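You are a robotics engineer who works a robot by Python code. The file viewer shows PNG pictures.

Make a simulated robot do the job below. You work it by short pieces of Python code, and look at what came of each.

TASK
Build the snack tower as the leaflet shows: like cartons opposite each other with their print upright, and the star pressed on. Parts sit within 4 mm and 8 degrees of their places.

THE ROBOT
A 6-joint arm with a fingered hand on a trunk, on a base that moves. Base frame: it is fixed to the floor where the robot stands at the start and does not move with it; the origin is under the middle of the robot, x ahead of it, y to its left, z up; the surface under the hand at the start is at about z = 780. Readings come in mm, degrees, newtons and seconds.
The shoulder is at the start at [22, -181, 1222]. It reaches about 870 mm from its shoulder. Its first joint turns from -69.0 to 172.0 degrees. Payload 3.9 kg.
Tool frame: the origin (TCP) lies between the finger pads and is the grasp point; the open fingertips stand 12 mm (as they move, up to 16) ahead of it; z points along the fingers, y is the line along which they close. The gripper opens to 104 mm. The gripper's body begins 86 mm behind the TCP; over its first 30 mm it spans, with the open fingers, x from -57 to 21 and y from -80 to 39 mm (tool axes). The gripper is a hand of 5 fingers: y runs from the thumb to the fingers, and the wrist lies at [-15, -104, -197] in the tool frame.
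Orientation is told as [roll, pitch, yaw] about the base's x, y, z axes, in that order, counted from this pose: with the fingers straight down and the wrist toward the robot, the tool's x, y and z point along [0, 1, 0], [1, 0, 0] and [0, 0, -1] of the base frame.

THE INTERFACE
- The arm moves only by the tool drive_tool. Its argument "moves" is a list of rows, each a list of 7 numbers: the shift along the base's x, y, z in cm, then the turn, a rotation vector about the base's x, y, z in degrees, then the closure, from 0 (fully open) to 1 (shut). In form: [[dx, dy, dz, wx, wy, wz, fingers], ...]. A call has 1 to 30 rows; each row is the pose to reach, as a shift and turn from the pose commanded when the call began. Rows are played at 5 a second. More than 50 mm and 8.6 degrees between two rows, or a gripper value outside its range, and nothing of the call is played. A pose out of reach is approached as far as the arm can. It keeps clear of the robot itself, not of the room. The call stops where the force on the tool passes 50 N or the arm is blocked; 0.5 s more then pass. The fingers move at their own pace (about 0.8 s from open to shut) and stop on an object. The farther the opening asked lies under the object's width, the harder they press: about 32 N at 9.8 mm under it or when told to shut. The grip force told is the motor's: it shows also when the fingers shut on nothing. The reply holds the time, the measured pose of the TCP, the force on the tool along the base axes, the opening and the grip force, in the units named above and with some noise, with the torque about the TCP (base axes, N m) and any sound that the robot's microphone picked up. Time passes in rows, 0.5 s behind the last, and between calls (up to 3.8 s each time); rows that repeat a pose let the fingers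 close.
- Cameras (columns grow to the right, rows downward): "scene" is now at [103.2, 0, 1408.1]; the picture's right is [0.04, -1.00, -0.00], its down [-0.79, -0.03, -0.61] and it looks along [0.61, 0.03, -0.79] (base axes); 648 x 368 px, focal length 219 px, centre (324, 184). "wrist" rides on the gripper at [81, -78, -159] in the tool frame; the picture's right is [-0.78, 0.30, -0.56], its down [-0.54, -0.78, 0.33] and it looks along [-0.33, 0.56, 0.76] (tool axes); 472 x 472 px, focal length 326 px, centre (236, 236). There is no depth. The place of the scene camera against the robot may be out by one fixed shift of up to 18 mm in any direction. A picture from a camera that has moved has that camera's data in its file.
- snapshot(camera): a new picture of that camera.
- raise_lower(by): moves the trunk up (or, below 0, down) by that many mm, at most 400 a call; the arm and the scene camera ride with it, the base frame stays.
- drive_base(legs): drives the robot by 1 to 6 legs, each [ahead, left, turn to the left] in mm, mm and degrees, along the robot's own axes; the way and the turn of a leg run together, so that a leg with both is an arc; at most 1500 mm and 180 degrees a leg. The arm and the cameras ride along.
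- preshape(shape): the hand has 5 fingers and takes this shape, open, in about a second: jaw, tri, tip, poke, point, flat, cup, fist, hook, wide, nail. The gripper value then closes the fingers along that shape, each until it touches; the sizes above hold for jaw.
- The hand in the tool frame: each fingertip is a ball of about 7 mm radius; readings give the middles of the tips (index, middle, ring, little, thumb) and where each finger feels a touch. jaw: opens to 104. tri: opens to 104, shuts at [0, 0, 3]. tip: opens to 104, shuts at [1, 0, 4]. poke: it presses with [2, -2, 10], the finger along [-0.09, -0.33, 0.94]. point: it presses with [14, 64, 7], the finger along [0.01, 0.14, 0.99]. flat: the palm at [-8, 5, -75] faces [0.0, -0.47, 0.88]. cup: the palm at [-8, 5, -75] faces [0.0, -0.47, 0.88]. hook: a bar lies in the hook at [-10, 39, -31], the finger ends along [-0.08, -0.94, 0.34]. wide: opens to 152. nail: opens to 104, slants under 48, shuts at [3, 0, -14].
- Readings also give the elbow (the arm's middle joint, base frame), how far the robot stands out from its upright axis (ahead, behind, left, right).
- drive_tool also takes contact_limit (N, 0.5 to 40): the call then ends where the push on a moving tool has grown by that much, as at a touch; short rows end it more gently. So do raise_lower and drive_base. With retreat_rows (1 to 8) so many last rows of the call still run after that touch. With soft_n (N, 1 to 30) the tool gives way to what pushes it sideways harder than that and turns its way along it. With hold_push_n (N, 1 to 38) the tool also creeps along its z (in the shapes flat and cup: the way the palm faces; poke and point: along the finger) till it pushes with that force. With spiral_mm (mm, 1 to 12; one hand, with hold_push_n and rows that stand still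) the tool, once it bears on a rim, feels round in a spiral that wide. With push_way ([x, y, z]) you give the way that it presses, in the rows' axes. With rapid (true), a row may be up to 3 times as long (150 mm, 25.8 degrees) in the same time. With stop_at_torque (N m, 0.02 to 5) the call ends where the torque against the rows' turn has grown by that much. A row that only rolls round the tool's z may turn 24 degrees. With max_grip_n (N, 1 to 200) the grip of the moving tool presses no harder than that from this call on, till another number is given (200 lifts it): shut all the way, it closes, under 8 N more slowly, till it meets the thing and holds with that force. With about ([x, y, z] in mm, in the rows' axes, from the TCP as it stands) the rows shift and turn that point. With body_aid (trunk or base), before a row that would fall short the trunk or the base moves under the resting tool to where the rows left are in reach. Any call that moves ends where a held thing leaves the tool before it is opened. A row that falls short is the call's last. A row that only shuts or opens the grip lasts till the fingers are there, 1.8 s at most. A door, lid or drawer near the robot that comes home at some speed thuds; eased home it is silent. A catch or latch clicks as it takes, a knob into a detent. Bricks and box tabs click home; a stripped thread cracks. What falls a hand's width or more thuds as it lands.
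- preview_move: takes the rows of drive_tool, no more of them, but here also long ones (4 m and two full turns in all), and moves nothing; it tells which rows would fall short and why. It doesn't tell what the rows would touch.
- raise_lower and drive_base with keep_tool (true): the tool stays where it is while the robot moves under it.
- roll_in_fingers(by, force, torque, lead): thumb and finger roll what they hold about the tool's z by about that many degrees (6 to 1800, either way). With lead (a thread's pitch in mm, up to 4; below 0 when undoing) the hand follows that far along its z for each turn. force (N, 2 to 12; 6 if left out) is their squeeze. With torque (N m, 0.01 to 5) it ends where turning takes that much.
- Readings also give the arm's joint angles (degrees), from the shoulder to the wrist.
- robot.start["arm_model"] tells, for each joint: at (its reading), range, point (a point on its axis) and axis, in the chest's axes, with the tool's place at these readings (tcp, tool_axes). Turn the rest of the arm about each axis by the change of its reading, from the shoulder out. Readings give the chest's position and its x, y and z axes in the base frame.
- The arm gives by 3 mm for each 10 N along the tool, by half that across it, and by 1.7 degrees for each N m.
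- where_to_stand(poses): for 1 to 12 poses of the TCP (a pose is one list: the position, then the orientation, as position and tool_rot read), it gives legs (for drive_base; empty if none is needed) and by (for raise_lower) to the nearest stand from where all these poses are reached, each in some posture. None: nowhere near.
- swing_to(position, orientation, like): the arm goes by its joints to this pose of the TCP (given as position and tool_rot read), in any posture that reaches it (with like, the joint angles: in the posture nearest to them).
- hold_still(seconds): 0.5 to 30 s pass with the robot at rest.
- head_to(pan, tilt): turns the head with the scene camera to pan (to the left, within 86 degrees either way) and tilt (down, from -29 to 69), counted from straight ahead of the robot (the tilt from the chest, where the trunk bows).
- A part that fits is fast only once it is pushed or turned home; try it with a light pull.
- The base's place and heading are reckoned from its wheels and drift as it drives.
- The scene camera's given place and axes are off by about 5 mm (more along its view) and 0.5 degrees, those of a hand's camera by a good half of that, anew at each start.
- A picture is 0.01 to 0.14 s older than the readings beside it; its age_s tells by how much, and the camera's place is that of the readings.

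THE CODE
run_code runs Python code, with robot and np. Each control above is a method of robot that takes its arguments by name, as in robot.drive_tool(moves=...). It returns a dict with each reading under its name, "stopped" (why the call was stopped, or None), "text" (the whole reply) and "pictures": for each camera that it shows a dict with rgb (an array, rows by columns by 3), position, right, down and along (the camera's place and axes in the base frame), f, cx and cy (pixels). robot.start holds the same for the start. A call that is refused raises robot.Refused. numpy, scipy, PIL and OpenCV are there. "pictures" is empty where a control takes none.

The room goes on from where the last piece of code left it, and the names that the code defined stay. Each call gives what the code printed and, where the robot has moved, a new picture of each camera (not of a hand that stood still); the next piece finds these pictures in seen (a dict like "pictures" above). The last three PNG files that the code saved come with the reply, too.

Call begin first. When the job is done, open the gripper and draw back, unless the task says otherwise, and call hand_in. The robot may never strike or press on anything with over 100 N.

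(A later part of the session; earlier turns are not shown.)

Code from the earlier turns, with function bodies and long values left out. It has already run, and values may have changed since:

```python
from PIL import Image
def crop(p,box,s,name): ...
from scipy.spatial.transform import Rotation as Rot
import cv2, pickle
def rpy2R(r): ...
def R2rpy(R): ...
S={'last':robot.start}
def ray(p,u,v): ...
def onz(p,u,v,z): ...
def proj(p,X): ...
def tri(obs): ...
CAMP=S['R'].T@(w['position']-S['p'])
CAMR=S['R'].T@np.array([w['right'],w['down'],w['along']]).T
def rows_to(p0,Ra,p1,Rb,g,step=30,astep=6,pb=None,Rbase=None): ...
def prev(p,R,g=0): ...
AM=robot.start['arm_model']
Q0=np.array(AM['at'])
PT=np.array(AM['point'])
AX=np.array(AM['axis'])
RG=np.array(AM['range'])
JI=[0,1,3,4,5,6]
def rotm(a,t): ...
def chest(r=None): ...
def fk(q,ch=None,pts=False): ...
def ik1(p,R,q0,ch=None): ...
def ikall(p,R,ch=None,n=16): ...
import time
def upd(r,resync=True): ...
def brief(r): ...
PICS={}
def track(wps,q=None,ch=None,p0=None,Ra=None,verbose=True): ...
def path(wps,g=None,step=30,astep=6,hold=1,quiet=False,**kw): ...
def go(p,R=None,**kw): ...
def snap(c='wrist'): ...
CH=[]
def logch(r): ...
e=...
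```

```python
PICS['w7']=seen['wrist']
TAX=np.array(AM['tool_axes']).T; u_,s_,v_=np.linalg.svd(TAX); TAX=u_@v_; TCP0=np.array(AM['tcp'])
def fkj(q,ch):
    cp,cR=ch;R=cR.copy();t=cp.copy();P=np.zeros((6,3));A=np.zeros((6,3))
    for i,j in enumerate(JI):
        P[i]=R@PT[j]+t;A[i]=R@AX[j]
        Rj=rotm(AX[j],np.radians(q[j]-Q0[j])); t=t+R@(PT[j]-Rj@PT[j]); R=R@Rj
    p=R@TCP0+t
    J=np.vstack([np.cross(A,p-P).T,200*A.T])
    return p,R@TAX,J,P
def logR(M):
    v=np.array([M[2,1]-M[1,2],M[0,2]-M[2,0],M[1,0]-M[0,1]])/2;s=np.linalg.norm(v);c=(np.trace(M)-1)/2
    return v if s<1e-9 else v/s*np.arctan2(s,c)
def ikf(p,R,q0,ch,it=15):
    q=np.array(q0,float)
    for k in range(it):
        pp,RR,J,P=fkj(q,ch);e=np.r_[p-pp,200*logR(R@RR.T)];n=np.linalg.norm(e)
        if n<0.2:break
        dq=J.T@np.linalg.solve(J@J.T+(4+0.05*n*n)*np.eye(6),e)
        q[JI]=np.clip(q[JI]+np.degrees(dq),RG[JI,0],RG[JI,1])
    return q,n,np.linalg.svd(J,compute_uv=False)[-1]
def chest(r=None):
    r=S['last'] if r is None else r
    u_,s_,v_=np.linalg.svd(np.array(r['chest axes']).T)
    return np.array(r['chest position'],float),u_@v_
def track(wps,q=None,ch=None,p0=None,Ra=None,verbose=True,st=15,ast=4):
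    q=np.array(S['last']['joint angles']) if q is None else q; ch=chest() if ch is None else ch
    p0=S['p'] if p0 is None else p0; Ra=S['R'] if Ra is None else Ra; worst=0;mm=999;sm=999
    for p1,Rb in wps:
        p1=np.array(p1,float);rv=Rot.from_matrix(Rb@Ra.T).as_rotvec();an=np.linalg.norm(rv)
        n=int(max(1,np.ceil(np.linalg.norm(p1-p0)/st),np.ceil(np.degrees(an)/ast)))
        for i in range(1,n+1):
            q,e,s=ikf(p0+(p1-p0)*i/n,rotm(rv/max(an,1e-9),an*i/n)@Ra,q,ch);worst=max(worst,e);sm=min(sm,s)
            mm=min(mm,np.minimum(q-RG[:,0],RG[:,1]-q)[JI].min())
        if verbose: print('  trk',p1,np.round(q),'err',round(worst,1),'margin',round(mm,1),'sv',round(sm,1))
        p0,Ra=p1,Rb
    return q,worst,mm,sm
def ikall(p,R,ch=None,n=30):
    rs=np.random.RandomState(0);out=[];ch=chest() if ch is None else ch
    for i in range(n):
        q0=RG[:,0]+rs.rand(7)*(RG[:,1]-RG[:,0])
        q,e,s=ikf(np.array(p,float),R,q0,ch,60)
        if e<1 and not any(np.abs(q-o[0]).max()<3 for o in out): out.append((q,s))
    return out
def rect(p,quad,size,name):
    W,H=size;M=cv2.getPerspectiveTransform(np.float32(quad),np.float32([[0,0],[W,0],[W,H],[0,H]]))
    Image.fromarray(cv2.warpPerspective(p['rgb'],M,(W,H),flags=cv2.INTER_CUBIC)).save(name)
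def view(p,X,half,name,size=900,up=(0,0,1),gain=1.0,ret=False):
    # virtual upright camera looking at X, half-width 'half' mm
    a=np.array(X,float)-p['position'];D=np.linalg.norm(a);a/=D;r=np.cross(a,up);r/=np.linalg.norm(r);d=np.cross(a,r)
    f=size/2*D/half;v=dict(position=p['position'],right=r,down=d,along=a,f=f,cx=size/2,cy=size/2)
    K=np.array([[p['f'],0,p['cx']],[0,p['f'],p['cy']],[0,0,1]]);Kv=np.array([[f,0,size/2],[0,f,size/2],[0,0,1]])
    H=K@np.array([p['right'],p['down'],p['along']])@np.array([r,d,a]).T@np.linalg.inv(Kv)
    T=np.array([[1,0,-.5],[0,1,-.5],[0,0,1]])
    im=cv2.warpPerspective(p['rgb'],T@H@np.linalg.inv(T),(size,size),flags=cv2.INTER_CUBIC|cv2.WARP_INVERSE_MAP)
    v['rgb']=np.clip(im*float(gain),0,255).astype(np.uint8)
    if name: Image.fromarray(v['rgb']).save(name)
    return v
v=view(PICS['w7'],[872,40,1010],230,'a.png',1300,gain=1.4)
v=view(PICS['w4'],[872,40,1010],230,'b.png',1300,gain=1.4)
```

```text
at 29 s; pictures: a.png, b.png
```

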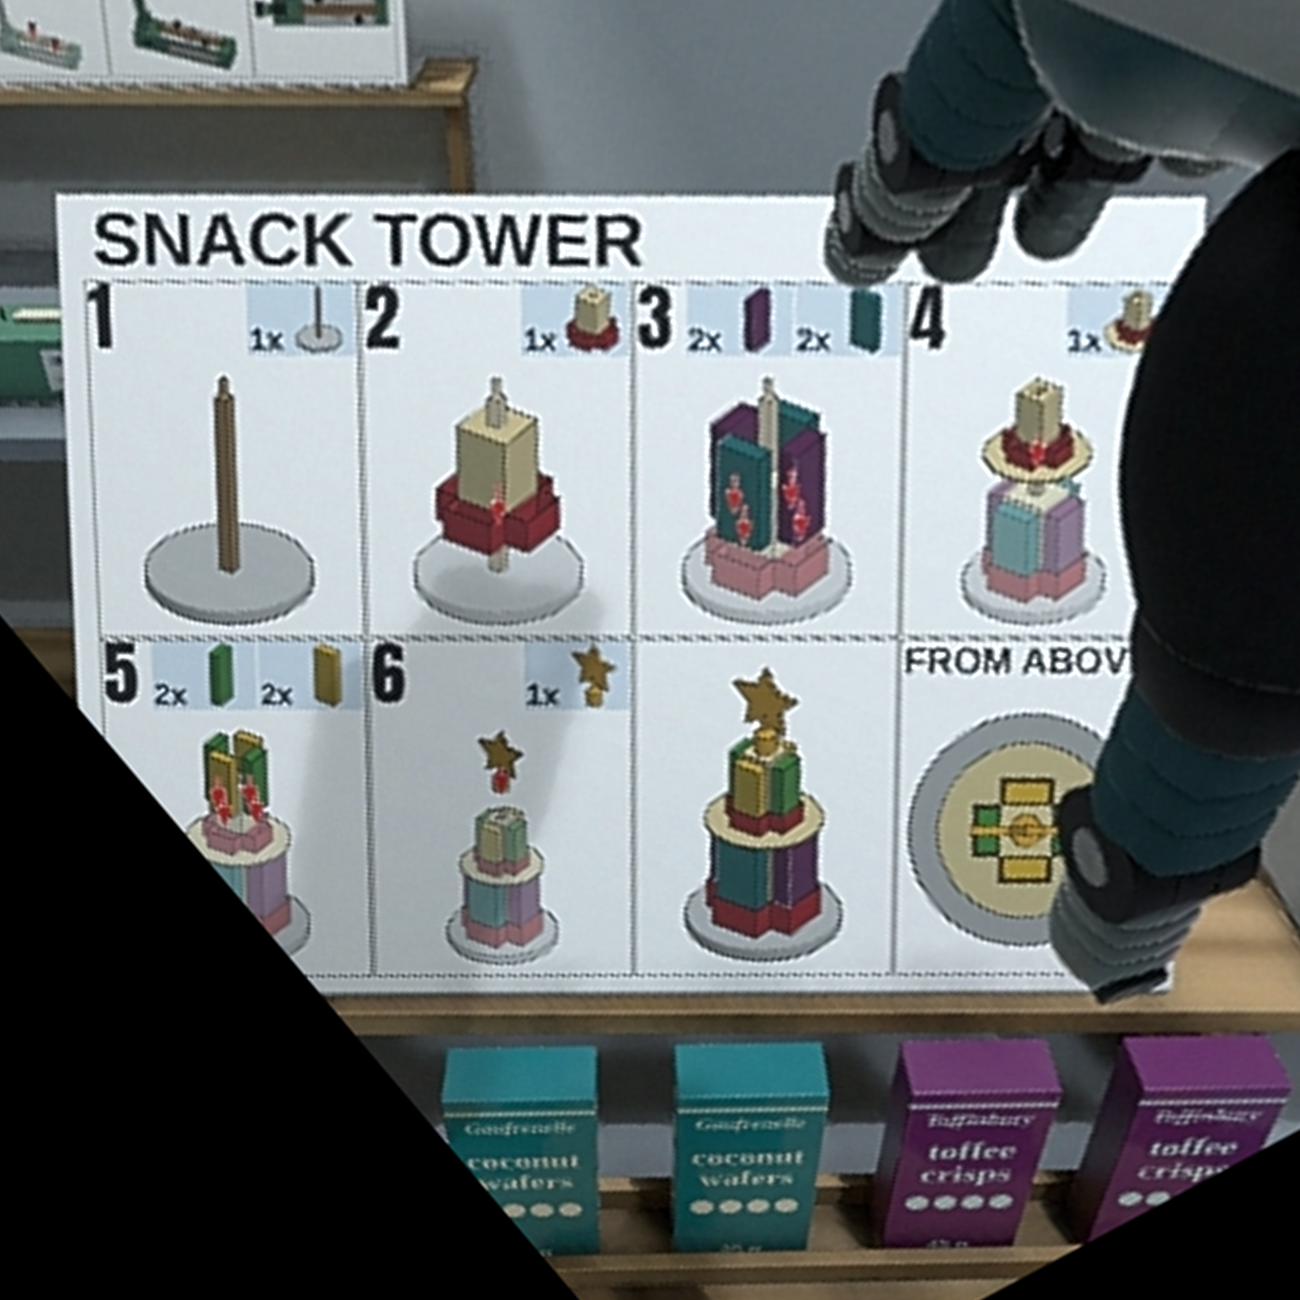

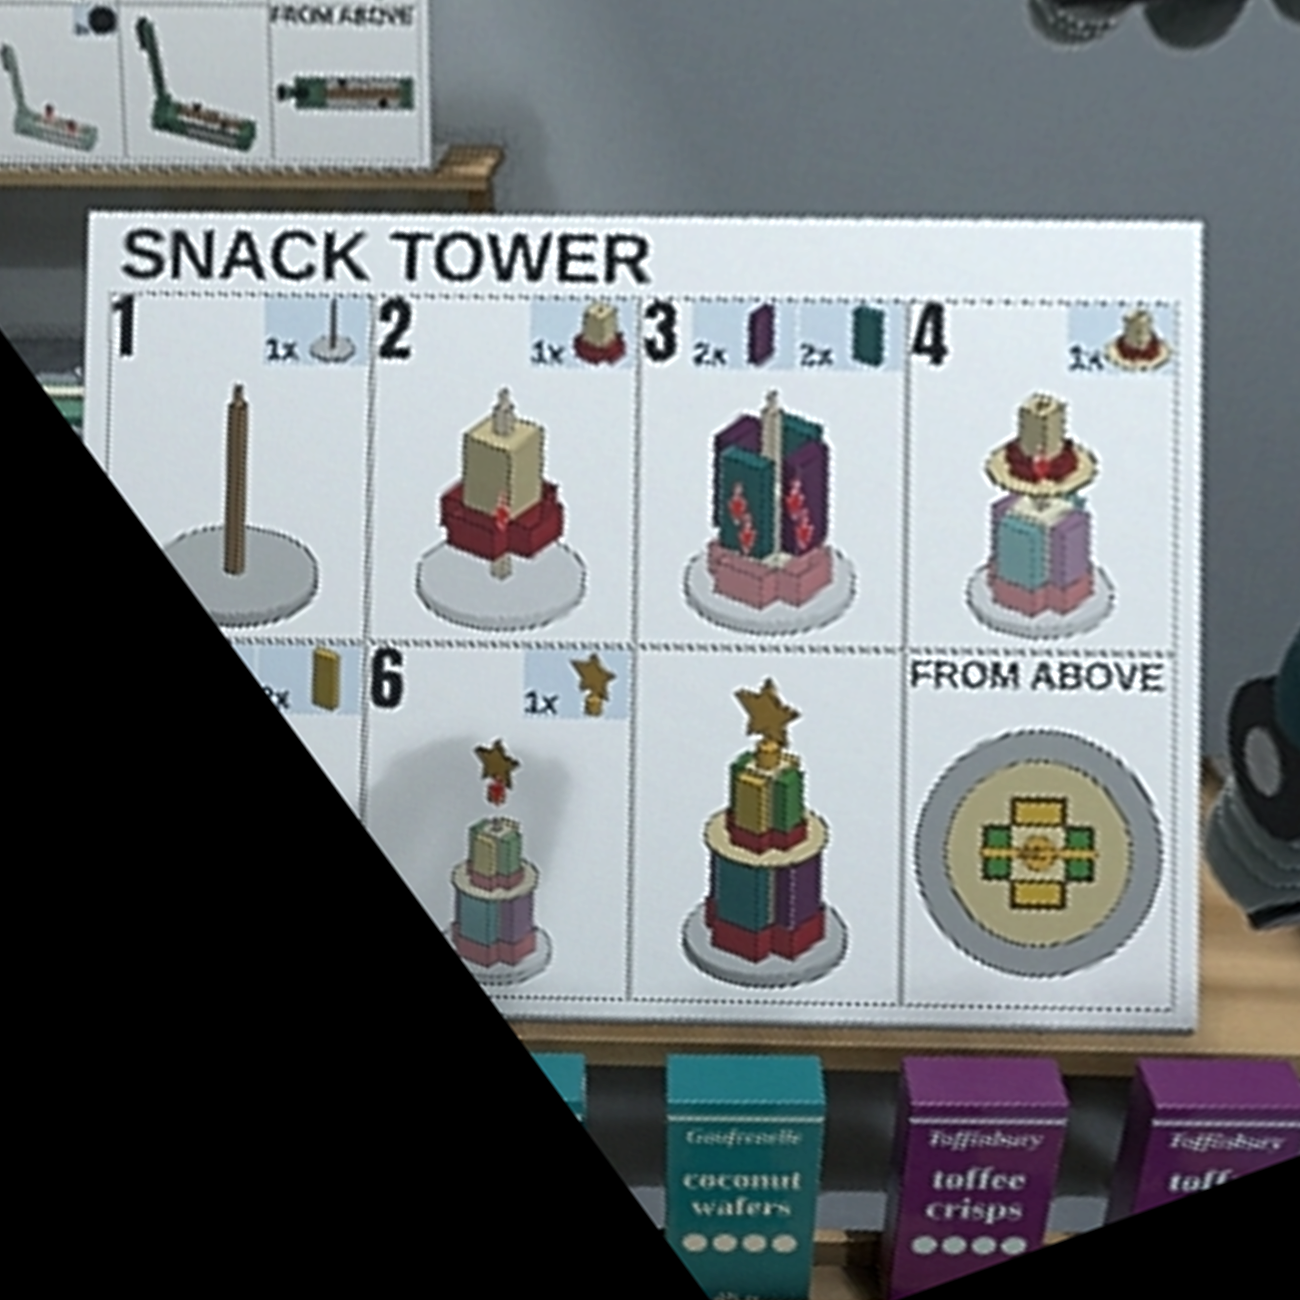

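```python
def chest_model(bx,by,hd,z):
    zs=[1105,1190,1271,1350];xs=np.interp(z,zs,[14.7,-9,-22.8,-27.7]);pt=np.interp(z,zs,[9.1,4.1,1.16,0.06])
    Rz=rotm([0,0,1],np.radians(hd))
    return np.array([bx,by,0])+Rz@np.array([xs,1.5,z]),Rz@rotm([0,1,0],np.radians(pt))
def Rg(yaw,a=0,b=0):
    # fingers down, yaw about z; a: tilt about tool y so that tool x rises (fingers lean toward +x side); b: tilt about tool x
    return rpy2R([0,0,yaw])@rotm([0,1,0],np.radians(a))@rotm([1,0,0],np.radians(b))
print(Rg(-90,30))
def show(p,R,ch):
    return '  '.join(f"{np.round(q[JI]).astype(int)} m{np.minimum(q-RG[:,0],RG[:,1]-q)[JI].min():.0f} s{s:.0f}" for q,s in ikall(p,R,ch,14))
t0=time.time()
for st in [(40,400,0,1105),(40,400,0,1350),(40,550,0,1200)]:
    ch=chest_model(*st);print(st)
    for yaw,a in [(-90,0),(0,0),(90,0),(180,0),(-90,60),(0,60),(-45,60),(180,-30),(90,-60)]:
        print(' ',yaw,a,show([503,55,900],Rg(yaw,a),ch))
print(time.time()-t0)
```

```text
[[ 0.87  0.    0.5 ]
 [ 0.   -1.    0.  ]
 [ 0.5   0.   -0.87]]
(40, 400, 0, 1105)
  -90 0 
  0 0 [  7  81 134  56 -68  47] m10 s3  [  -2  108  111  -96   40 -147] m25 s29  [ 10  76 134  55 -73  44] m10 s3  [  19   79  112 -110   69 -157] m15 s24
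  90 0 [-30 125  85 -10  65  63] m22 s72
  180 0 
  -90 60 [  6   7 136 -34 -79 105] m8 s61  [ -41  119  144    2  -95 -145] m0 s43
  0 60 
  -45 60 
  180 -30 [-50 142  61 -13 103 -33] m5 s71
  90 -60 
(40, 400, 0, 1350)
  -90 0 [ 19   2  78 -35 -96  85] m19 s109
  0 0 [  2  24 102  22 -66   5] m42 s90
  90 0 [  34   33   41 -119   97   65] m18 s58  [  31   28   66   61 -104  -93] m11 s62
  180 0 
  -90 60 [-11  21 106 144  53 -44] m20 s80  [-10   6  88 -61 -40 152] m20 s52
  0 60 [ 14  40  60 108 -66 -19] m49 s49
  -45 60 [-15  29  96  32 -14  67] m48 s33
  180 -30 
  90 -60 [ -6  38  70 -62  49  10] m60 s75  [  -9   45   94  106  -40 -142] m30 s48
(40, 550, 0, 1200)
  -90 0 [  29   28   91  -12 -111   74] m4 s80  [-49 141  81 -83  51 -63] m6 s66  [-47 138 106  76 -54 146] m9 s60
  0 0 [-29 100  83 -62  23 161] m11 s26  [ -9  81 105  65 -45  22] m39 s10  [  1  76  81 -97  49 169] m3 s33
  90 0 [  60   48   23 -127  113   53] m2 s29
  180 0 
  -90 60 [-17  49 111 -21 -57 154] m18 s51  [ -55  102  112  -16  -66 -146] m11 s45
  0 60 [ 43  52  11 -77  94 137] m9 s14  [ 33  57  45 114 -86 -17] m29 s29
  -45 60 
  180 -30 
  90 -60 [-14  70  72 -26  55   6] m52 s24  [-44  92  82  20  48 -23] m22 s21
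4.622889518737793
at 29 s; pictures: none, as the robot has not moved
```

```python
s=PICS['s3']
for n,(u,v) in dict(w1=(205,257),w2=(247,178),w3=(150,360),leg=(344,296),t2leg=(254,164)).items(): print(n,onz(s,u,v,0))
for n,(u,v) in dict(FL=(346,251),BL=(353,170),FR=(640,298)).items(): print(n,onz(s,u,v,780))
print('handle',onz(s,200,70,1000))
r=upd(robot.raise_lower(by=240)); brief(r); print(r['chest position'])
```

```text
w1 [ 660.65 1292.      0.  ]
w2 [1426.26 1195.79    0.  ]
w3 [  79.42 1366.35    0.  ]
leg [446.79 297.75   0.  ]
t2leg [1614.42 1176.55    0.  ]
FL [411.56 342.82 780.  ]
BL [817.3  300.82 780.  ]
FR [ 296.91 -574.71  780.  ]
handle [1369.48 1179.55 1000.  ]
stop: None | p [661.6, 16.3, 1411.3] rot [-0.1, -30.6, 4.4] F [-0.7, 0.5, -0.7] M [-0.03, 0.0, -0.02] gap 103.5 grip 0.0 q [-26.9, 144.9, 0.0, 85.9, 66.7, 6.4, 76.3]
[-27.6, 401.7, 1345.5]
at 32 s; pictures: scene, wrist
```

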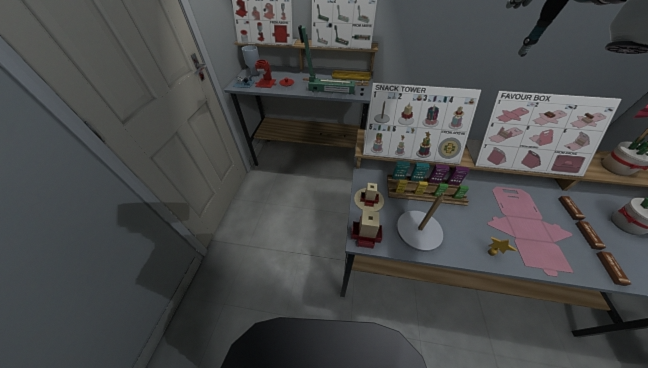

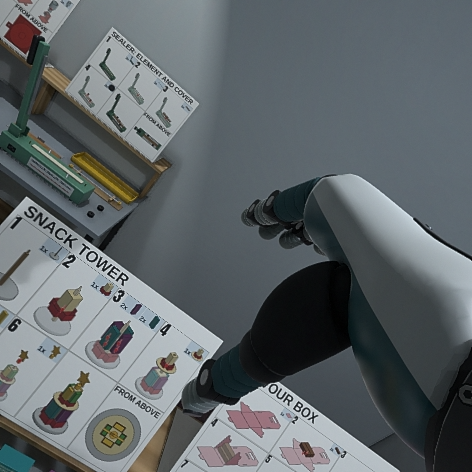

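```python
r=upd(robot.drive_base(legs=[[0,250,0],[0,0,35]])); brief(r); print(r['robot x, y, heading'])
Rz=rotm([0,0,1],np.radians(35));P=np.array([0,650,0])+Rz@[500,-250,1000]
print(P,show(P,rpy2R([0,-20,35]),chest()))
```

```text
stop: None | p [766.6, 720.8, 1412.3] rot [-0.1, -30.7, 39.1] F [-0.2, 0.9, 0.6] M [0.01, 0.02, 0.01] gap 103.5 grip 0.0 q [-26.8, 144.5, 0.0, 85.8, 64.6, 6.4, 78.1]
[1.6, 662.3, 34.7]
[ 552.97  732.   1000.  ] [  1   8 119   6 -63   4] m25 s82  [   2   38  112 -154   54 -163] m9 s78
at 35 s; pictures: scene, wrist
```

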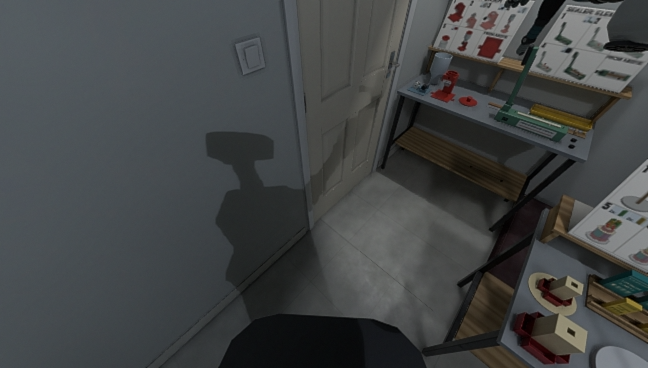

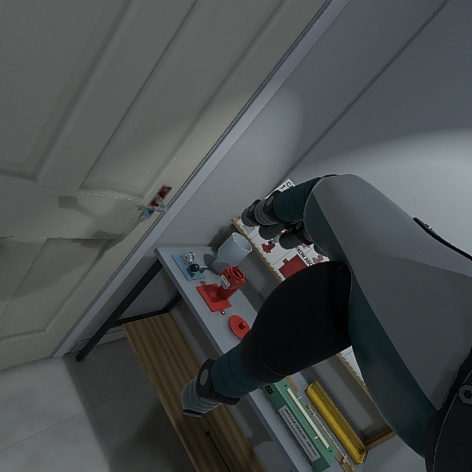

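```python
P=np.array([0,660,0])+Rz@[530,-250,1020]
print(P,show(P,rpy2R([0,-20,35]),chest()))
try:
    r=upd(robot.swing_to(position=[float(x) for x in P],orientation=[0,-20,35],like=[8,8,0,115,6,-63,4])); print(r['text'])
except robot.Refused as e: print(e)
```

```text
[ 577.54  759.21 1020.  ] [   9   33  108 -154   58 -169] m3 s81  [  9   5 114   4 -66   2] m28 s87
t: 41.6
position: [578.0, 758.3, 1020.3]
tool_rot: [0.1, -20.2, 34.8]
contact_force: [-0.8, 0.2, -0.2]
moment: [0.01, -0.03, 0.02]
finger_gap: 103.5
grip_force: 0.0
shape: jaw
fingertips: [[6.3, 57.8, 2.9], [-11.1, 59.8, 4.7], [-27.6, 58.9, 0.6], [-44.5, 57.1, -18.8], [-0.2, -58.6, 2.0]]
joint angles: [8.8, 5.1, 0.0, 114.6, 3.9, -66.1, 2.2]
elbow: [195.3, 542.2, 1027.8]
trunk travel left (down, up): [-449.0, 8.0]
robot x, y, heading: [1.6, 662.3, 34.7]
stands out: [595.0, 305.0, 291.0, 313.0]
chest position: [-21.2, 644.5, 1348.6]
chest axes: [[0.8226, 0.5686, -0.0008], [-0.5686, 0.8226, 0.0023], [0.0019, -0.0014, 1.0]]
head pan, tilt: [2.5, 49.8]
at 42 s; pictures: scene, wrist
```

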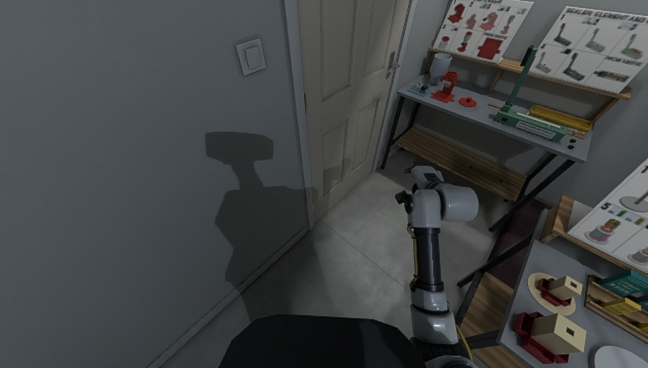

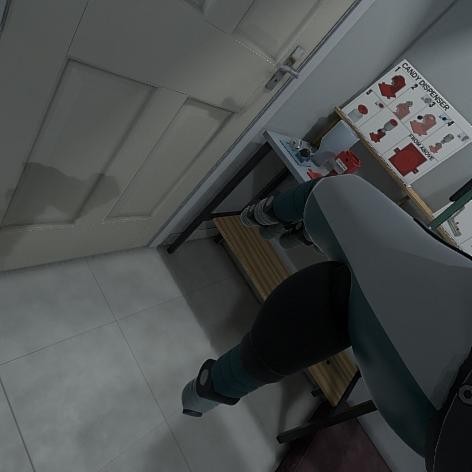

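```python
PICS['sarm']=seen['scene'];S['qarm']=(np.array(r['joint angles']),chest())
P=S['p']+[0,0,90]
q,e,m,s=track([(P,S['R'])]); go(P)
def drive_to(x,y,hd,**kw):
    bx,by,h=S['last']['robot x, y, heading'];d=rotm([0,0,1],-np.radians(h))@[x-bx,y-by,0]
    legs=[]
    if np.hypot(d[0],d[1])>3: legs.append([float(d[0]),float(d[1]),0])
    if abs(hd-h)>0.5: legs.append([0,0,float(hd-h)])
    r=upd(robot.drive_base(legs=legs,**kw)); brief(r); print('base',r['robot x, y, heading']); return r
r=upd(robot.drive_base(legs=[[0,0,-34.7]]))
r=drive_to(30,480,0)
robot.head_to(pan=-25,tilt=52)
```

```text
trk [ 578.   758.3 1110.3] [ 18.   7.   0. 121.   5. -82.   3.] err 0.0 margin 22.6 sv 73.5
stop: None | p [578.4, 760.3, 1112.3] rot [0.1, -20.1, 34.8] F [-0.9, 0.6, -0.1] M [0.03, -0.02, 0.0] gap 103.5 grip 0.1 q [18.7, 5.9, 0.0, 121.8, 4.9, -83.2, 3.0]
stop: None | p [564.4, 229.9, 1112.0] rot [0.2, -20.2, 0.5] F [-0.8, 0.1, -0.8] M [-0.03, -0.01, 0.0] gap 103.5 grip 0.0 q [18.6, 6.1, 0.0, 121.7, 5.0, -83.1, 3.1]
base [32.8, 476.8, 0.5]
at 48 s; pictures: scene, wrist
```

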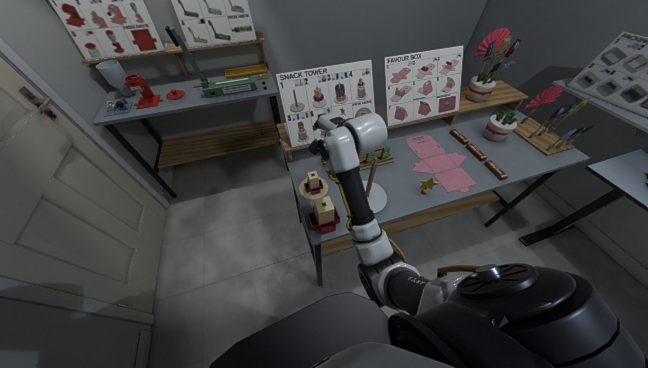

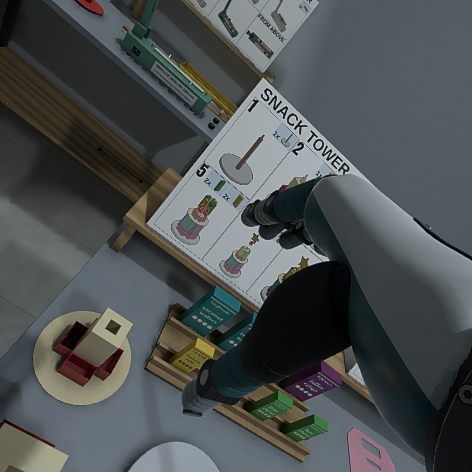

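```python
PICS['s8']=seen['scene'];PICS['w8']=seen['wrist']
def overlay(p,box,s,name,pts=(),lines=(),gain=1.3):
    im=np.array(Image.fromarray(np.clip(p['rgb']*float(gain),0,255).astype(np.uint8)).crop(box).resize((int((box[2]-box[0])*s),int((box[3]-box[1])*s)),Image.BICUBIC))
    f=lambda X:tuple(np.round((proj(p,X)-box[:2])*s).astype(int).tolist())
    for a,b in lines: cv2.line(im,f(a),f(b),(0,255,0),1,cv2.LINE_AA)
    for X in pts: cv2.circle(im,f(X),3,(255,0,0),-1)
    Image.fromarray(im).save(name)
for nm,p,(q,ch),box in [('a.png',PICS['sarm'],S['qarm'],(360,150,520,368)),('b.png',PICS['s8'],(np.array(S['last']['joint angles']),chest()),(290,100,480,330))]:
    pp,RR,J,P=fkj(q,ch);A=J[3:].T/200
    print(P,A,[(x-p['position'])@p['along'] for x in P])
    overlay(p,box,4.5,nm,pts=list(P[2:])+[pp,pp+RR@[-15,-104,-197]],lines=[(P[i]-A[i]*100,P[i]+A[i]*100) for i in range(2,6)])
```

```text
[[  72.32  577.61 1349.62]
 [ 111.95  520.27 1349.67]
 [ 194.57  541.34 1028.46]
 [ 274.08  597.65 1056.88]
 [ 447.6   651.96 1171.95]
 [ 485.53  678.35 1142.18]] [[ 0.57 -0.82  0.  ]
 [-0.81 -0.56 -0.15]
 [ 0.56 -0.83  0.09]
 [ 0.67  0.51  0.55]
 [ 0.59 -0.81  0.03]
 [ 0.69  0.48 -0.54]] [np.float64(93.83763883572968), np.float64(91.70525977238947), np.float64(387.7212847710913), np.float64(428.84626202382117), np.float64(451.248056121221), np.float64(503.78218128664)]
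[[  44.02  366.19 1348.35]
 [  44.55  296.5  1348.28]
 [ 177.98  262.58 1045.81]
 [ 262.96  265.82 1101.22]
 [ 397.31  216.56 1261.92]
 [ 443.42  217.1  1231.99]] [[ 0.01 -1.   -0.  ]
 [-0.95 -0.01 -0.32]
 [-0.03 -0.99  0.1 ]
 [ 0.64  0.06  0.77]
 [ 0.04 -1.    0.04]
 [ 0.84  0.01 -0.54]] [np.float64(131.71965671421665), np.float64(149.77247959311075), np.float64(471.7332386896632), np.float64(474.63155668233054), np.float64(435.3260876943127), np.float64(484.5671928344407)]
at 48 s; pictures: a.png, b.png
```

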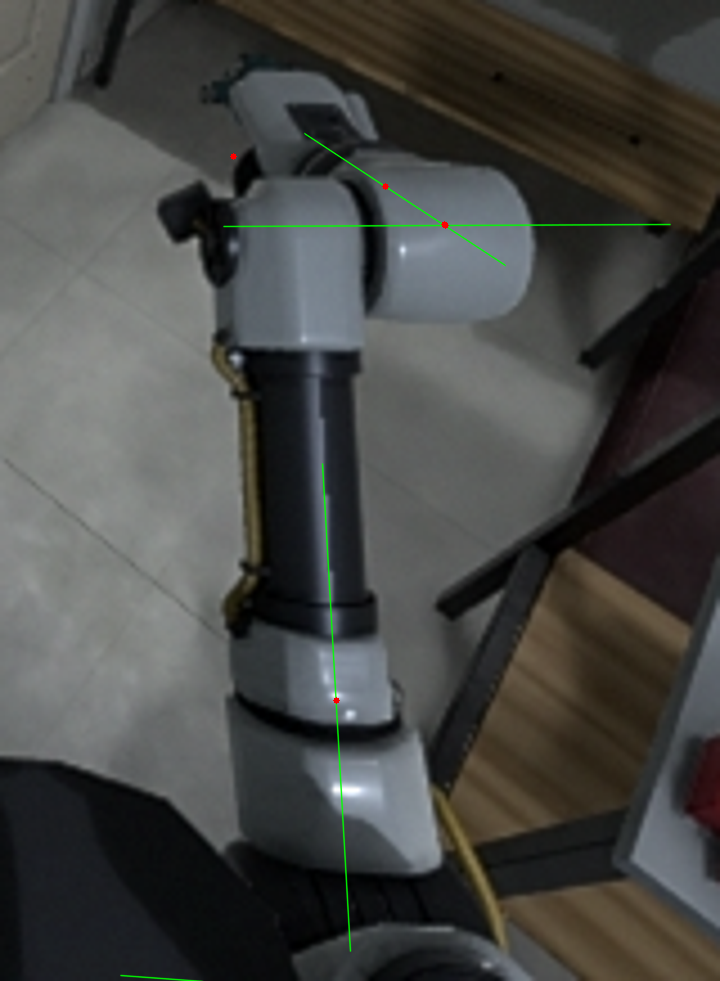

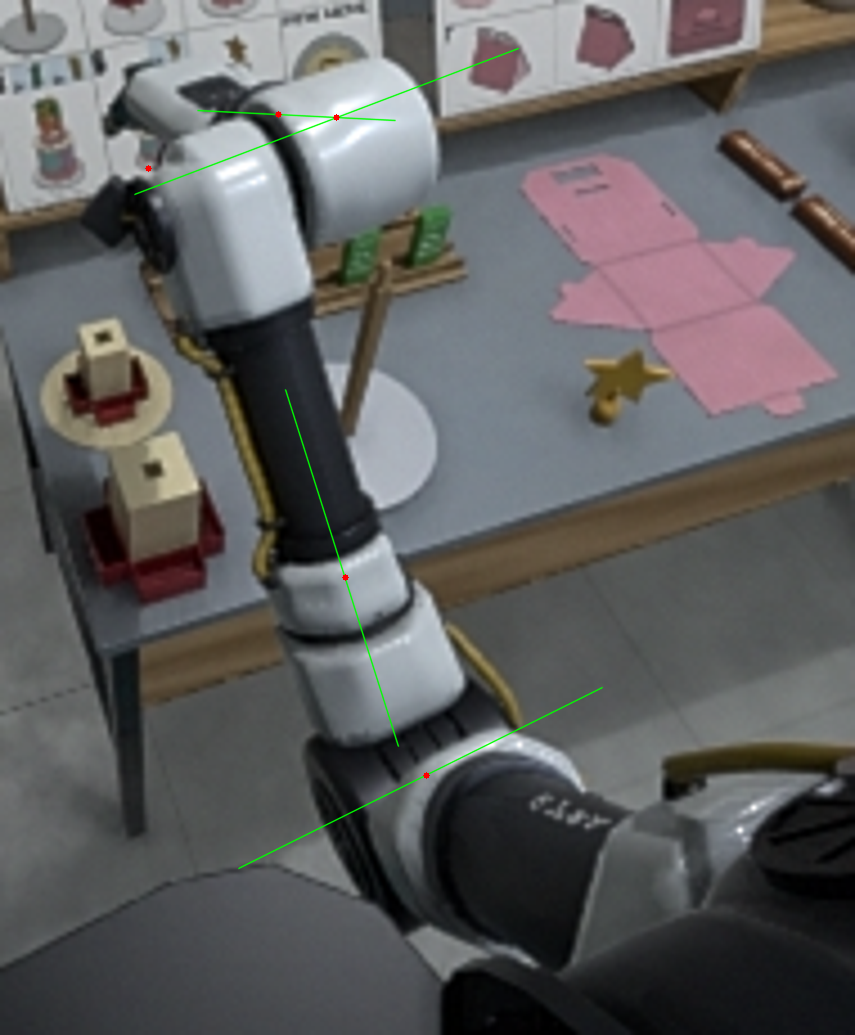

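```python
OBS={'pole':(np.array([503,55,780.]),np.array([503,55,1025.]),8)}
def segd(X,a,b):
    t=np.clip((X-a)@(b-a)/((b-a)@(b-a)+1e-9),0,1);return np.linalg.norm(X-a-t[:,None]*(b-a),axis=1)
def spheres(q,ch):
    p,R,J,P=fkj(q,ch);A=J[3:].T/200
    W1=P[3]+A[3]*((P[4]-P[3])@A[3]);L=[]
    for a,b,r,n in [(P[1],P[2],58,5),(P[2],P[3],58,3),(P[3],W1,42,6),(W1,P[4],52,3),(P[4],P[5],45,2),(P[5],p+R@[-17,-20,-110],40,4)]:
        for t in np.linspace(0,1,n): L.append([*(a+(b-a)*t),r])
    L.append([*(p+R@(CAMP-CAMR[:,2]*10)),28])
    return np.array(L)
def clear(q,ch):
    L=spheres(q,ch);X=L[:,:3];r=L[:,3];out={}
    for k,(a,b,rr) in OBS.items(): out[k]=(segd(X,a,b)-r-rr).min()
    over=(X[:,0]>340)&(X[:,1]<390)
    out['table']=(X[over,2]-r[over]-780).min() if over.any() else 999
    lf=(X[:,2]<1190)&(X[:,1]<330)
    out['leaf']=(((810+0.1*X[lf,1]+(X[lf,2]-887)*0.57)-X[lf,0])*0.87-r[lf]).min() if lf.any() else 999
    k=min(out,key=out.get);return out[k],k
def track(wps,q=None,ch=None,p0=None,Ra=None,verbose=True,st=15,ast=4):
    q=np.array(S['last']['joint angles']) if q is None else q; ch=chest() if ch is None else ch
    p0=S['p'] if p0 is None else p0; Ra=S['R'] if Ra is None else Ra; worst=0;mm=999;sm=999;cl=(999,'')
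    for p1,Rb in wps:
        p1=np.array(p1,float);rv=Rot.from_matrix(Rb@Ra.T).as_rotvec();an=np.linalg.norm(rv)
        n=int(max(1,np.ceil(np.linalg.norm(p1-p0)/st),np.ceil(np.degrees(an)/ast)))
        for i in range(1,n+1):
            q,e,s=ikf(p0+(p1-p0)*i/n,rotm(rv/max(an,1e-9),an*i/n)@Ra,q,ch);worst=max(worst,e);sm=min(sm,s)
            mm=min(mm,np.minimum(q-RG[:,0],RG[:,1]-q)[JI].min());cl=min(cl,clear(q,ch))
        if verbose: print('  trk',np.round(p1),np.round(q[JI]),'err',round(worst,1),'margin',round(mm,1),'sv',round(sm,1),'clr',round(cl[0]),cl[1])
        p0,Ra=p1,Rb
    return q,worst,mm,sm,cl[0]
def safe(wps,minclr=15,**kw):
    wps=[(np.array(p,float),rpy2R(R) if np.ndim(R)==1 else R) for p,R in wps]
    q,e,m,s,c=track(wps,verbose=False)
    if e>1 or m<1.5 or s<15 or c<minclr:
        track(wps); raise RuntimeError('path not ok')
    return path(wps,**kw)
def lookpose(X,R,D,uv=(130,250)):
    d=CAMR@np.array([(uv[0]-236)/326.1,(uv[1]-236)/326.1,1]);d/=np.linalg.norm(d)
    return np.array(X,float)-D*(R@d)-R@CAMP
big=np.array([475,260,830.]);small=np.array([640,228,810.])
V=[]
for X,R,D,uv in [((big+small)/2,Rg(0),380,(130,300)),(big,Rg(-45),330,(120,280)),((big+small)/2,Rg(-90),380,(130,300)),(big,Rg(-90,40),300,(120,280)),([503,55,900],Rg(-90,40),380,(120,250))]:
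    V.append((lookpose(X,R,D,uv),R))
track(V);
```

```text
trk [ 526.  229. 1018.] [ 17.   6. 113.   5. -93.   3.] err 0.0 margin 21.9 sv 73.3 clr 140 pole
  trk [425. 252. 980.] [  2. -20. 118. -43. -87.  30.] err 0.0 margin 3.4 sv 73.3 clr 140 pole
  trk [ 543.  276. 1018.] [  34.  -17.   76.  -55. -109.   81.] err 0.0 margin 2.6 sv 73.3 clr 140 pole
  trk [363. 279. 895.] [-28. -23. 109. -74. -45. 120.] err 53.0 margin 0.0 sv 56.8 clr 140 pole
  trk [ 342.  127. 1011.] [-28.   9. 137. -35. -77. 109.] err 53.0 margin 0.0 sv 56.8 clr 140 pole
at 48 s; pictures: none, as the robot has not moved
```

```python
SV=[]
for i in range(3):
    safe([V[i]],hold=2); SV.append(snap())
def tile(ps,name,s=1.0,gain=1.3):
    im=np.hstack([p['rgb'] for p in ps]);im=np.clip(im*float(gain),0,255).astype(np.uint8)
    Image.fromarray(cv2.resize(im,None,fx=s,fy=s,interpolation=cv2.INTER_CUBIC)).save(name)
tile(SV,'a.png',1.2)
```

```text
stop: None | p [528.8, 229.8, 1016.9] rot [0.0, 0.2, 0.3] F [1.3, -0.1, 0.2] M [0.0, -0.01, 0.02] gap 103.5 grip 0.0 q [17.3, 5.2, 0.0, 112.9, 4.7, -93.2, 2.1]
!! t: 51.8
position: [470.2, 243.4, 996.4]
tool_rot: [0.2, -0.1, -25.2]
contact_force: [-0.8, 0.8, 0.8]
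moment: [0.02, -0.02, 0.0]
finger_gap: 103.5
grip_force: 0.0
shape: jaw
fingertips: [[6.3, 57.8, 2.9], [-11.1, 59.8, 4.7], [-27.6, 58.9, 0.6], [-44.5, 57.1, -18.8], [-0.2, -58.6, 2.0]]
joint angles: [7.8, -9.5, 0.0, 118.7, -23.6, -90.6, 16.2]
elbow: [121.0, 354.7, 1030.1]
out of reach, approached as far as the arm can: row 5 (row 5: the arm would meet the robot's body; short by 6.0 mm and 3.0 degrees)
joints allow a turn about the tool's z of: [0.0, -110.0]
trunk travel left (down, up): [-452.0, 5.0]
robot x, y, heading: [32.8, 477.0, 0.5]
stands out: [501.0, 303.0, 284.0, 313.0]
chest position: [3.4, 476.3, 1348.1]
chest axes: [[1.0, 0.0075, -0.0005], [-0.0075, 1.0, 0.0017], [0.0005, -0.0017, 1.0]]
head pan, tilt: [-25.0, 52.0]
!! t: 52.2
position: [469.9, 242.9, 996.5]
tool_rot: [0.1, 0.0, -25.7]
contact_force: [0.7, 0.1, 0.2]
moment: [-0.01, -0.01, -0.02]
finger_gap: 103.5
grip_force: 0.1
shape: jaw
fingertips: [[6.3, 57.8, 2.9], [-11.1, 59.8, 4.7], [-27.6, 58.9, 0.6], [-44.5, 57.1, -18.8], [-0.2, -58.6, 2.0]]
joint angles: [8.1, -9.9, 0.0, 118.5, -24.1, -90.7, 16.4]
elbow: [119.5, 354.7, 1032.5]
out of reach, approached as far as the arm can: row 1 (row 1: the arm would meet the robot's body; short by 7.0 mm and 6.0 degrees)
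joints allow a turn about the tool's z of: [0.0, -120.0]
trunk travel left (down, up): [-452.0, 5.0]
robot x, y, heading: [32.8, 477.0, 0.5]
stands out: [502.0, 303.0, 284.0, 312.0]
chest position: [3.6, 476.4, 1348.1]
chest axes: [[1.0, 0.0075, -0.0006], [-0.0075, 1.0, 0.0016], [0.0006, -0.0016, 1.0]]
head pan, tilt: [-25.0, 52.0]
at 52 s; pictures: scene, wrist, a.png
```

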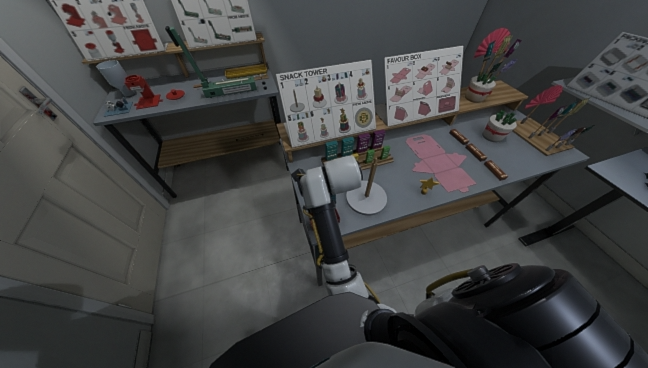

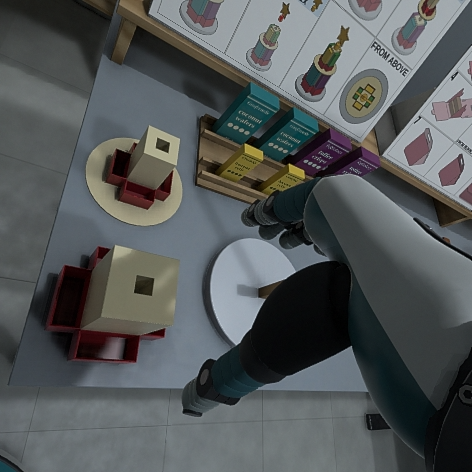

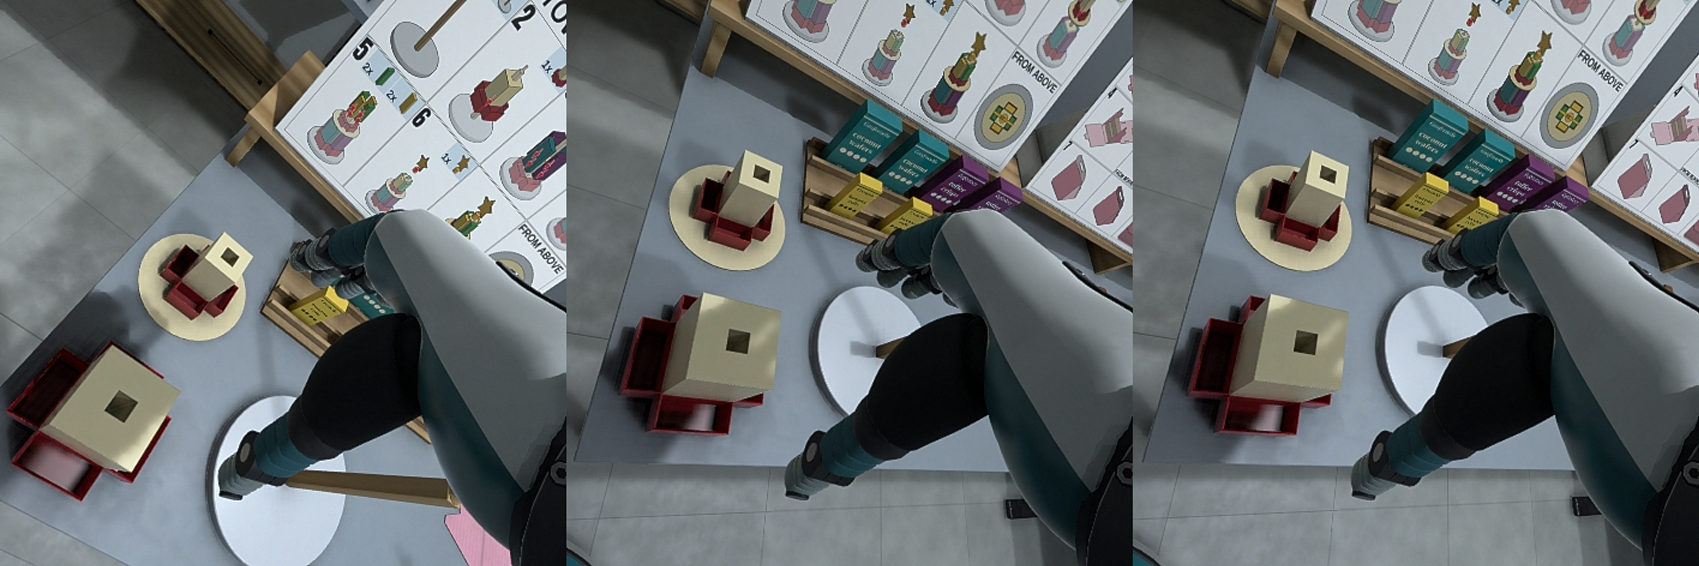

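```python
SV=SV[:2]
def preview(wps):
    rows=[[float(x) for x in [*((np.array(p)-S['p'])/10),*Rot.from_matrix(R@S['R'].T).as_rotvec(degrees=True),S['g']]] for p,R in wps]
    return robot.preview_move(moves=rows)['text']
def safe(wps,minclr=15,**kw):
    wps=[(np.array(p,float),rpy2R(R) if np.ndim(R)==1 else R) for p,R in wps]
    q,e,m,s,c=track(wps,verbose=False)
    t=preview(wps)
    if e>1 or m<1.5 or s<15 or c<minclr or 'fall short:' in t:
        track(wps); print(t); raise RuntimeError('path not ok')
    r=path(wps,**kw)
    if (r['stopped'] or 'out of reach' in r['text']) and 'contact_limit' not in kw: raise RuntimeError('stopped')
    return r
V=[]
for X,R,D,uv in [(big,Rg(20,0,20),330,(130,300)),((big+small)/2,Rg(50,0,0),420,(110,290)),([503,55,900],Rg(0,0,10),400,(120,300)),([503,55,900],Rg(-50,20),380,(120,250)),([503,55,900],Rg(-90,10),400,(120,280))]:
    V.append((lookpose(X,R,D,uv),R))
track(V);print(preview(V))
```

```text
trk [516. 250. 978.] [  26.    3.   96.    9. -106.  -17.] err 0.0 margin 8.6 sv 80.2 clr 145 pole
  trk [ 555.  189. 1059.] [ 31.  28.  97.  56. -99. -35.] err 0.0 margin 8.6 sv 80.2 clr 137 pole
  trk [ 508.   34. 1122.] [ 28.  49. 102.  49. -99.  10.] err 0.0 margin 8.6 sv 52.9 clr 132 pole
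  trk [ 370.   37. 1059.] [-33.  84. 143.  31. -72. 114.] err 139.1 margin 1.2 sv 2.8 clr 113 pole
  trk [ 434.  107. 1107.] [  22.   11.  118.  -32. -115.   68.] err 139.1 margin 0.0 sv 2.8 clr 113 pole
would fall short: row 4, 5 (row 4: the arm can't take that pose from this posture; short by 114.0 mm and 42.0 degrees; the last pose is in reach with the trunk moved by -50.0 mm; with body_aid the robot looks for a place from which the rows are in reach)
fingertips at the last pose, as now bent (base frame): [[439.0, 51.0, 1104.0], [423.0, 50.0, 1100.0], [405.0, 50.0, 1101.0], [387.0, 51.0, 1117.0], [433.0, 168.0, 1104.0]]
at 52 s; pictures: scene, wrist
```

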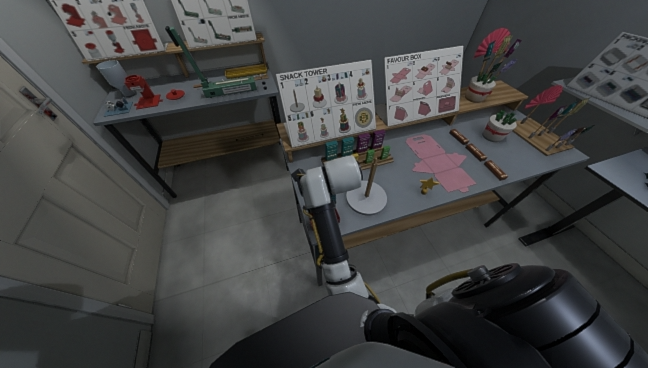

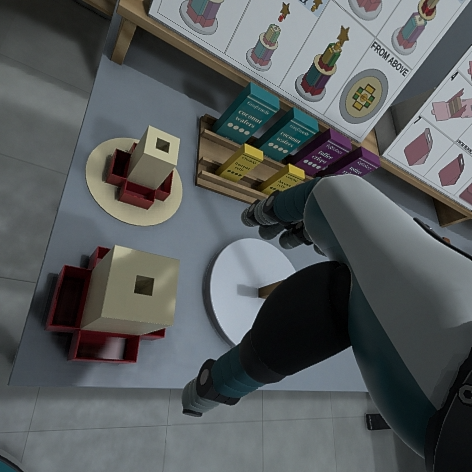

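```python
for i in range(3):
    safe([V[i]],hold=2); SV.append(snap())
tile(SV[2:],'a.png',1.2)
V=[]
for X,R,D,uv in [([503,55,900],Rg(-30,10,-10),380,(120,250)),([503,55,900],Rg(-60,0,0),400,(120,280)),([503,55,900],Rg(-85,10,-10),400,(120,280))]:
    V.append((lookpose(X,R,D,uv),R))
track(V);print(preview(V))
```

```text
stop: None | p [515.6, 251.1, 976.6] rot [0.0, 20.2, 20.3] F [0.0, 0.8, -0.3] M [-0.02, -0.01, -0.01] gap 103.5 grip 0.0 q [26.1, 1.9, 0.0, 96.9, 7.7, -106.9, -17.2]
stop: None | p [554.7, 189.2, 1058.8] rot [0.0, 0.4, 50.2] F [-0.5, -0.3, 0.0] M [0.01, -0.01, 0.03] gap 103.5 grip 0.2 q [30.9, 27.0, 0.0, 98.6, 54.9, -99.5, -34.2]
stop: None | p [507.4, 35.7, 1119.7] rot [-0.2, 10.0, 0.3] F [-0.1, 0.5, 0.1] M [0.02, 0.03, -0.04] gap 103.5 grip 0.0 q [27.0, 48.5, 0.0, 104.0, 48.9, -99.3, 10.5]
  trk [ 373.   36. 1061.] [-19.  40. 139.  14. -90.  59.] err 143.4 margin 3.6 sv 17.0 clr 115 pole
  trk [ 449.   84. 1115.] [-30. 126. 131.  55. -65. 134.] err 143.4 margin 2.1 sv 7.8 clr 115 pole
  trk [ 428.  138. 1094.] [-42. 147. 139.  63. -63. 172.] err 143.4 margin 0.0 sv 7.8 clr 115 pole
would fall short: row 1, 2, 3 (row 1: the arm can't take that pose from this posture; short by 112.0 mm and 29.0 degrees; another posture of the arm reaches the last pose; with body_aid the robot looks for a place from which the rows are in reach)
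fingertips at the last pose, as now bent (base frame): [[437.0, 82.0, 1102.0], [421.0, 79.0, 1098.0], [403.0, 79.0, 1099.0], [385.0, 82.0, 1115.0], [424.0, 197.0, 1082.0]]
at 60 s; pictures: scene, wrist, a.png
```

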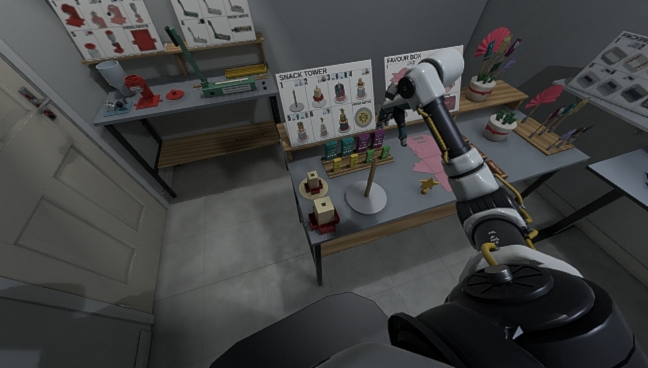

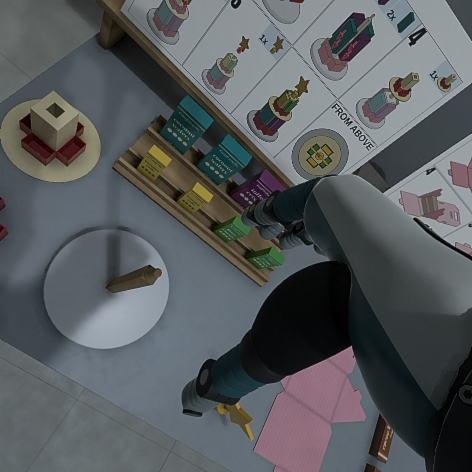

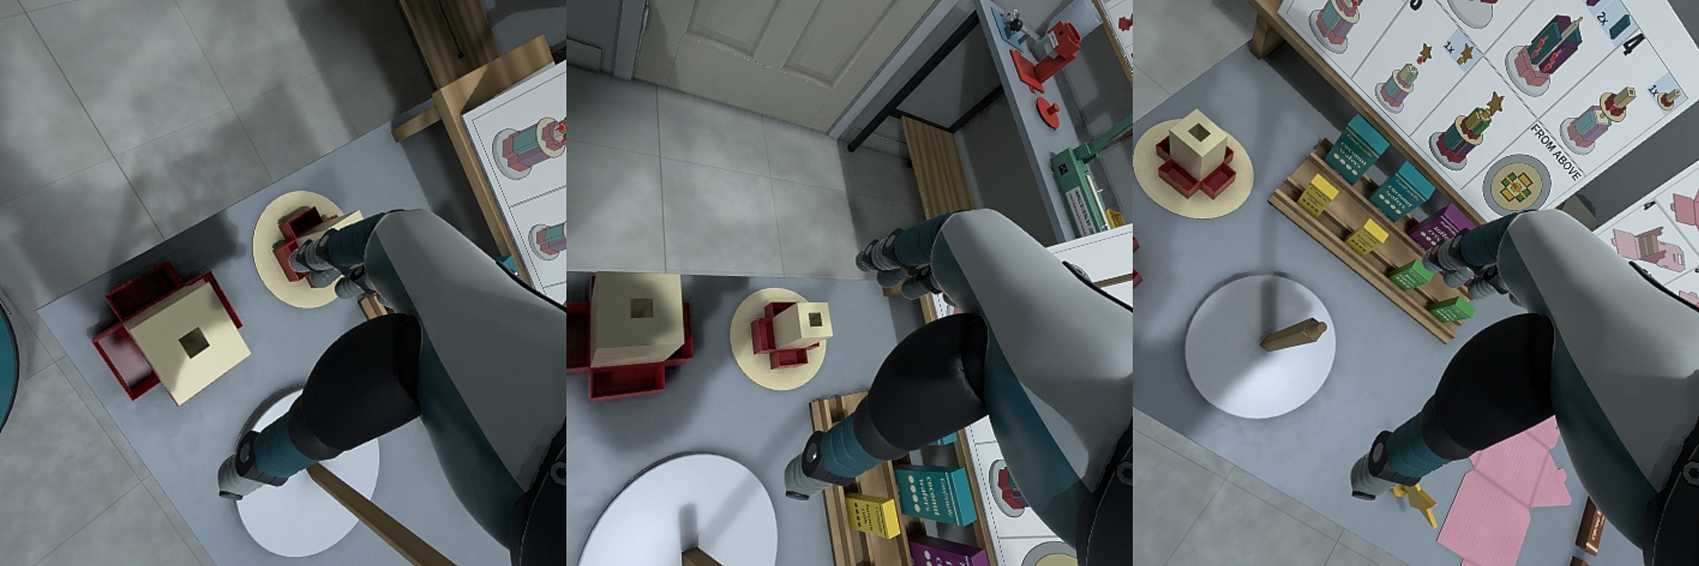

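```python
V=[(np.array([520,60,1100.]),Rg(-30,0,-5)),(np.array([560,110,1090.]),Rg(-70,-10,-10)),(np.array([540,0,1100.]),Rg(0,0,-5)),(np.array([560,-10,1090.]),Rg(45,0,-5))]
def campose(p,R):
    M=R@CAMR;return dict(position=p+R@CAMP,right=M[:,0],down=M[:,1],along=M[:,2],f=326.1,cx=236,cy=236)
for p,R in V: print(proj(campose(p,R),[[503,55,790],[503,55,1020]]).round().ravel())
track(V);print(preview(V))
```

```text
[ 95. 377. 179. 348.]
[107. 365. 236. 330.]
[ 29. 376.  76. 340.]
[ 27. 327.  71. 257.]
  trk [ 520.   60. 1100.] [ 18.  35. 114.  13. -94.  36.] err 0.0 margin 17.9 sv 50.6 clr 136 pole
  trk [ 560.  110. 1090.] [  38.    2.   81.  -46. -102.   48.] err 0.0 margin 13.3 sv 50.6 clr 135 pole
  trk [ 540.    0. 1100.] [ 15.  57. 101.  53. -70.  10.] err 0.0 margin 13.3 sv 49.7 clr 132 pole
  trk [ 560.  -10. 1090.] [ 44.  47.  65.  73. -93. -55.] err 0.0 margin 13.3 sv 49.7 clr 132 pole
every row is in reach
fingertips at the last pose, as now bent (base frame): [[596.0, 37.0, 1091.0], [609.0, 26.0, 1090.0], [621.0, 13.0, 1094.0], [629.0, 0.0, 1113.0], [518.0, -50.0, 1082.0]]
at 60 s; pictures: scene, wrist
```

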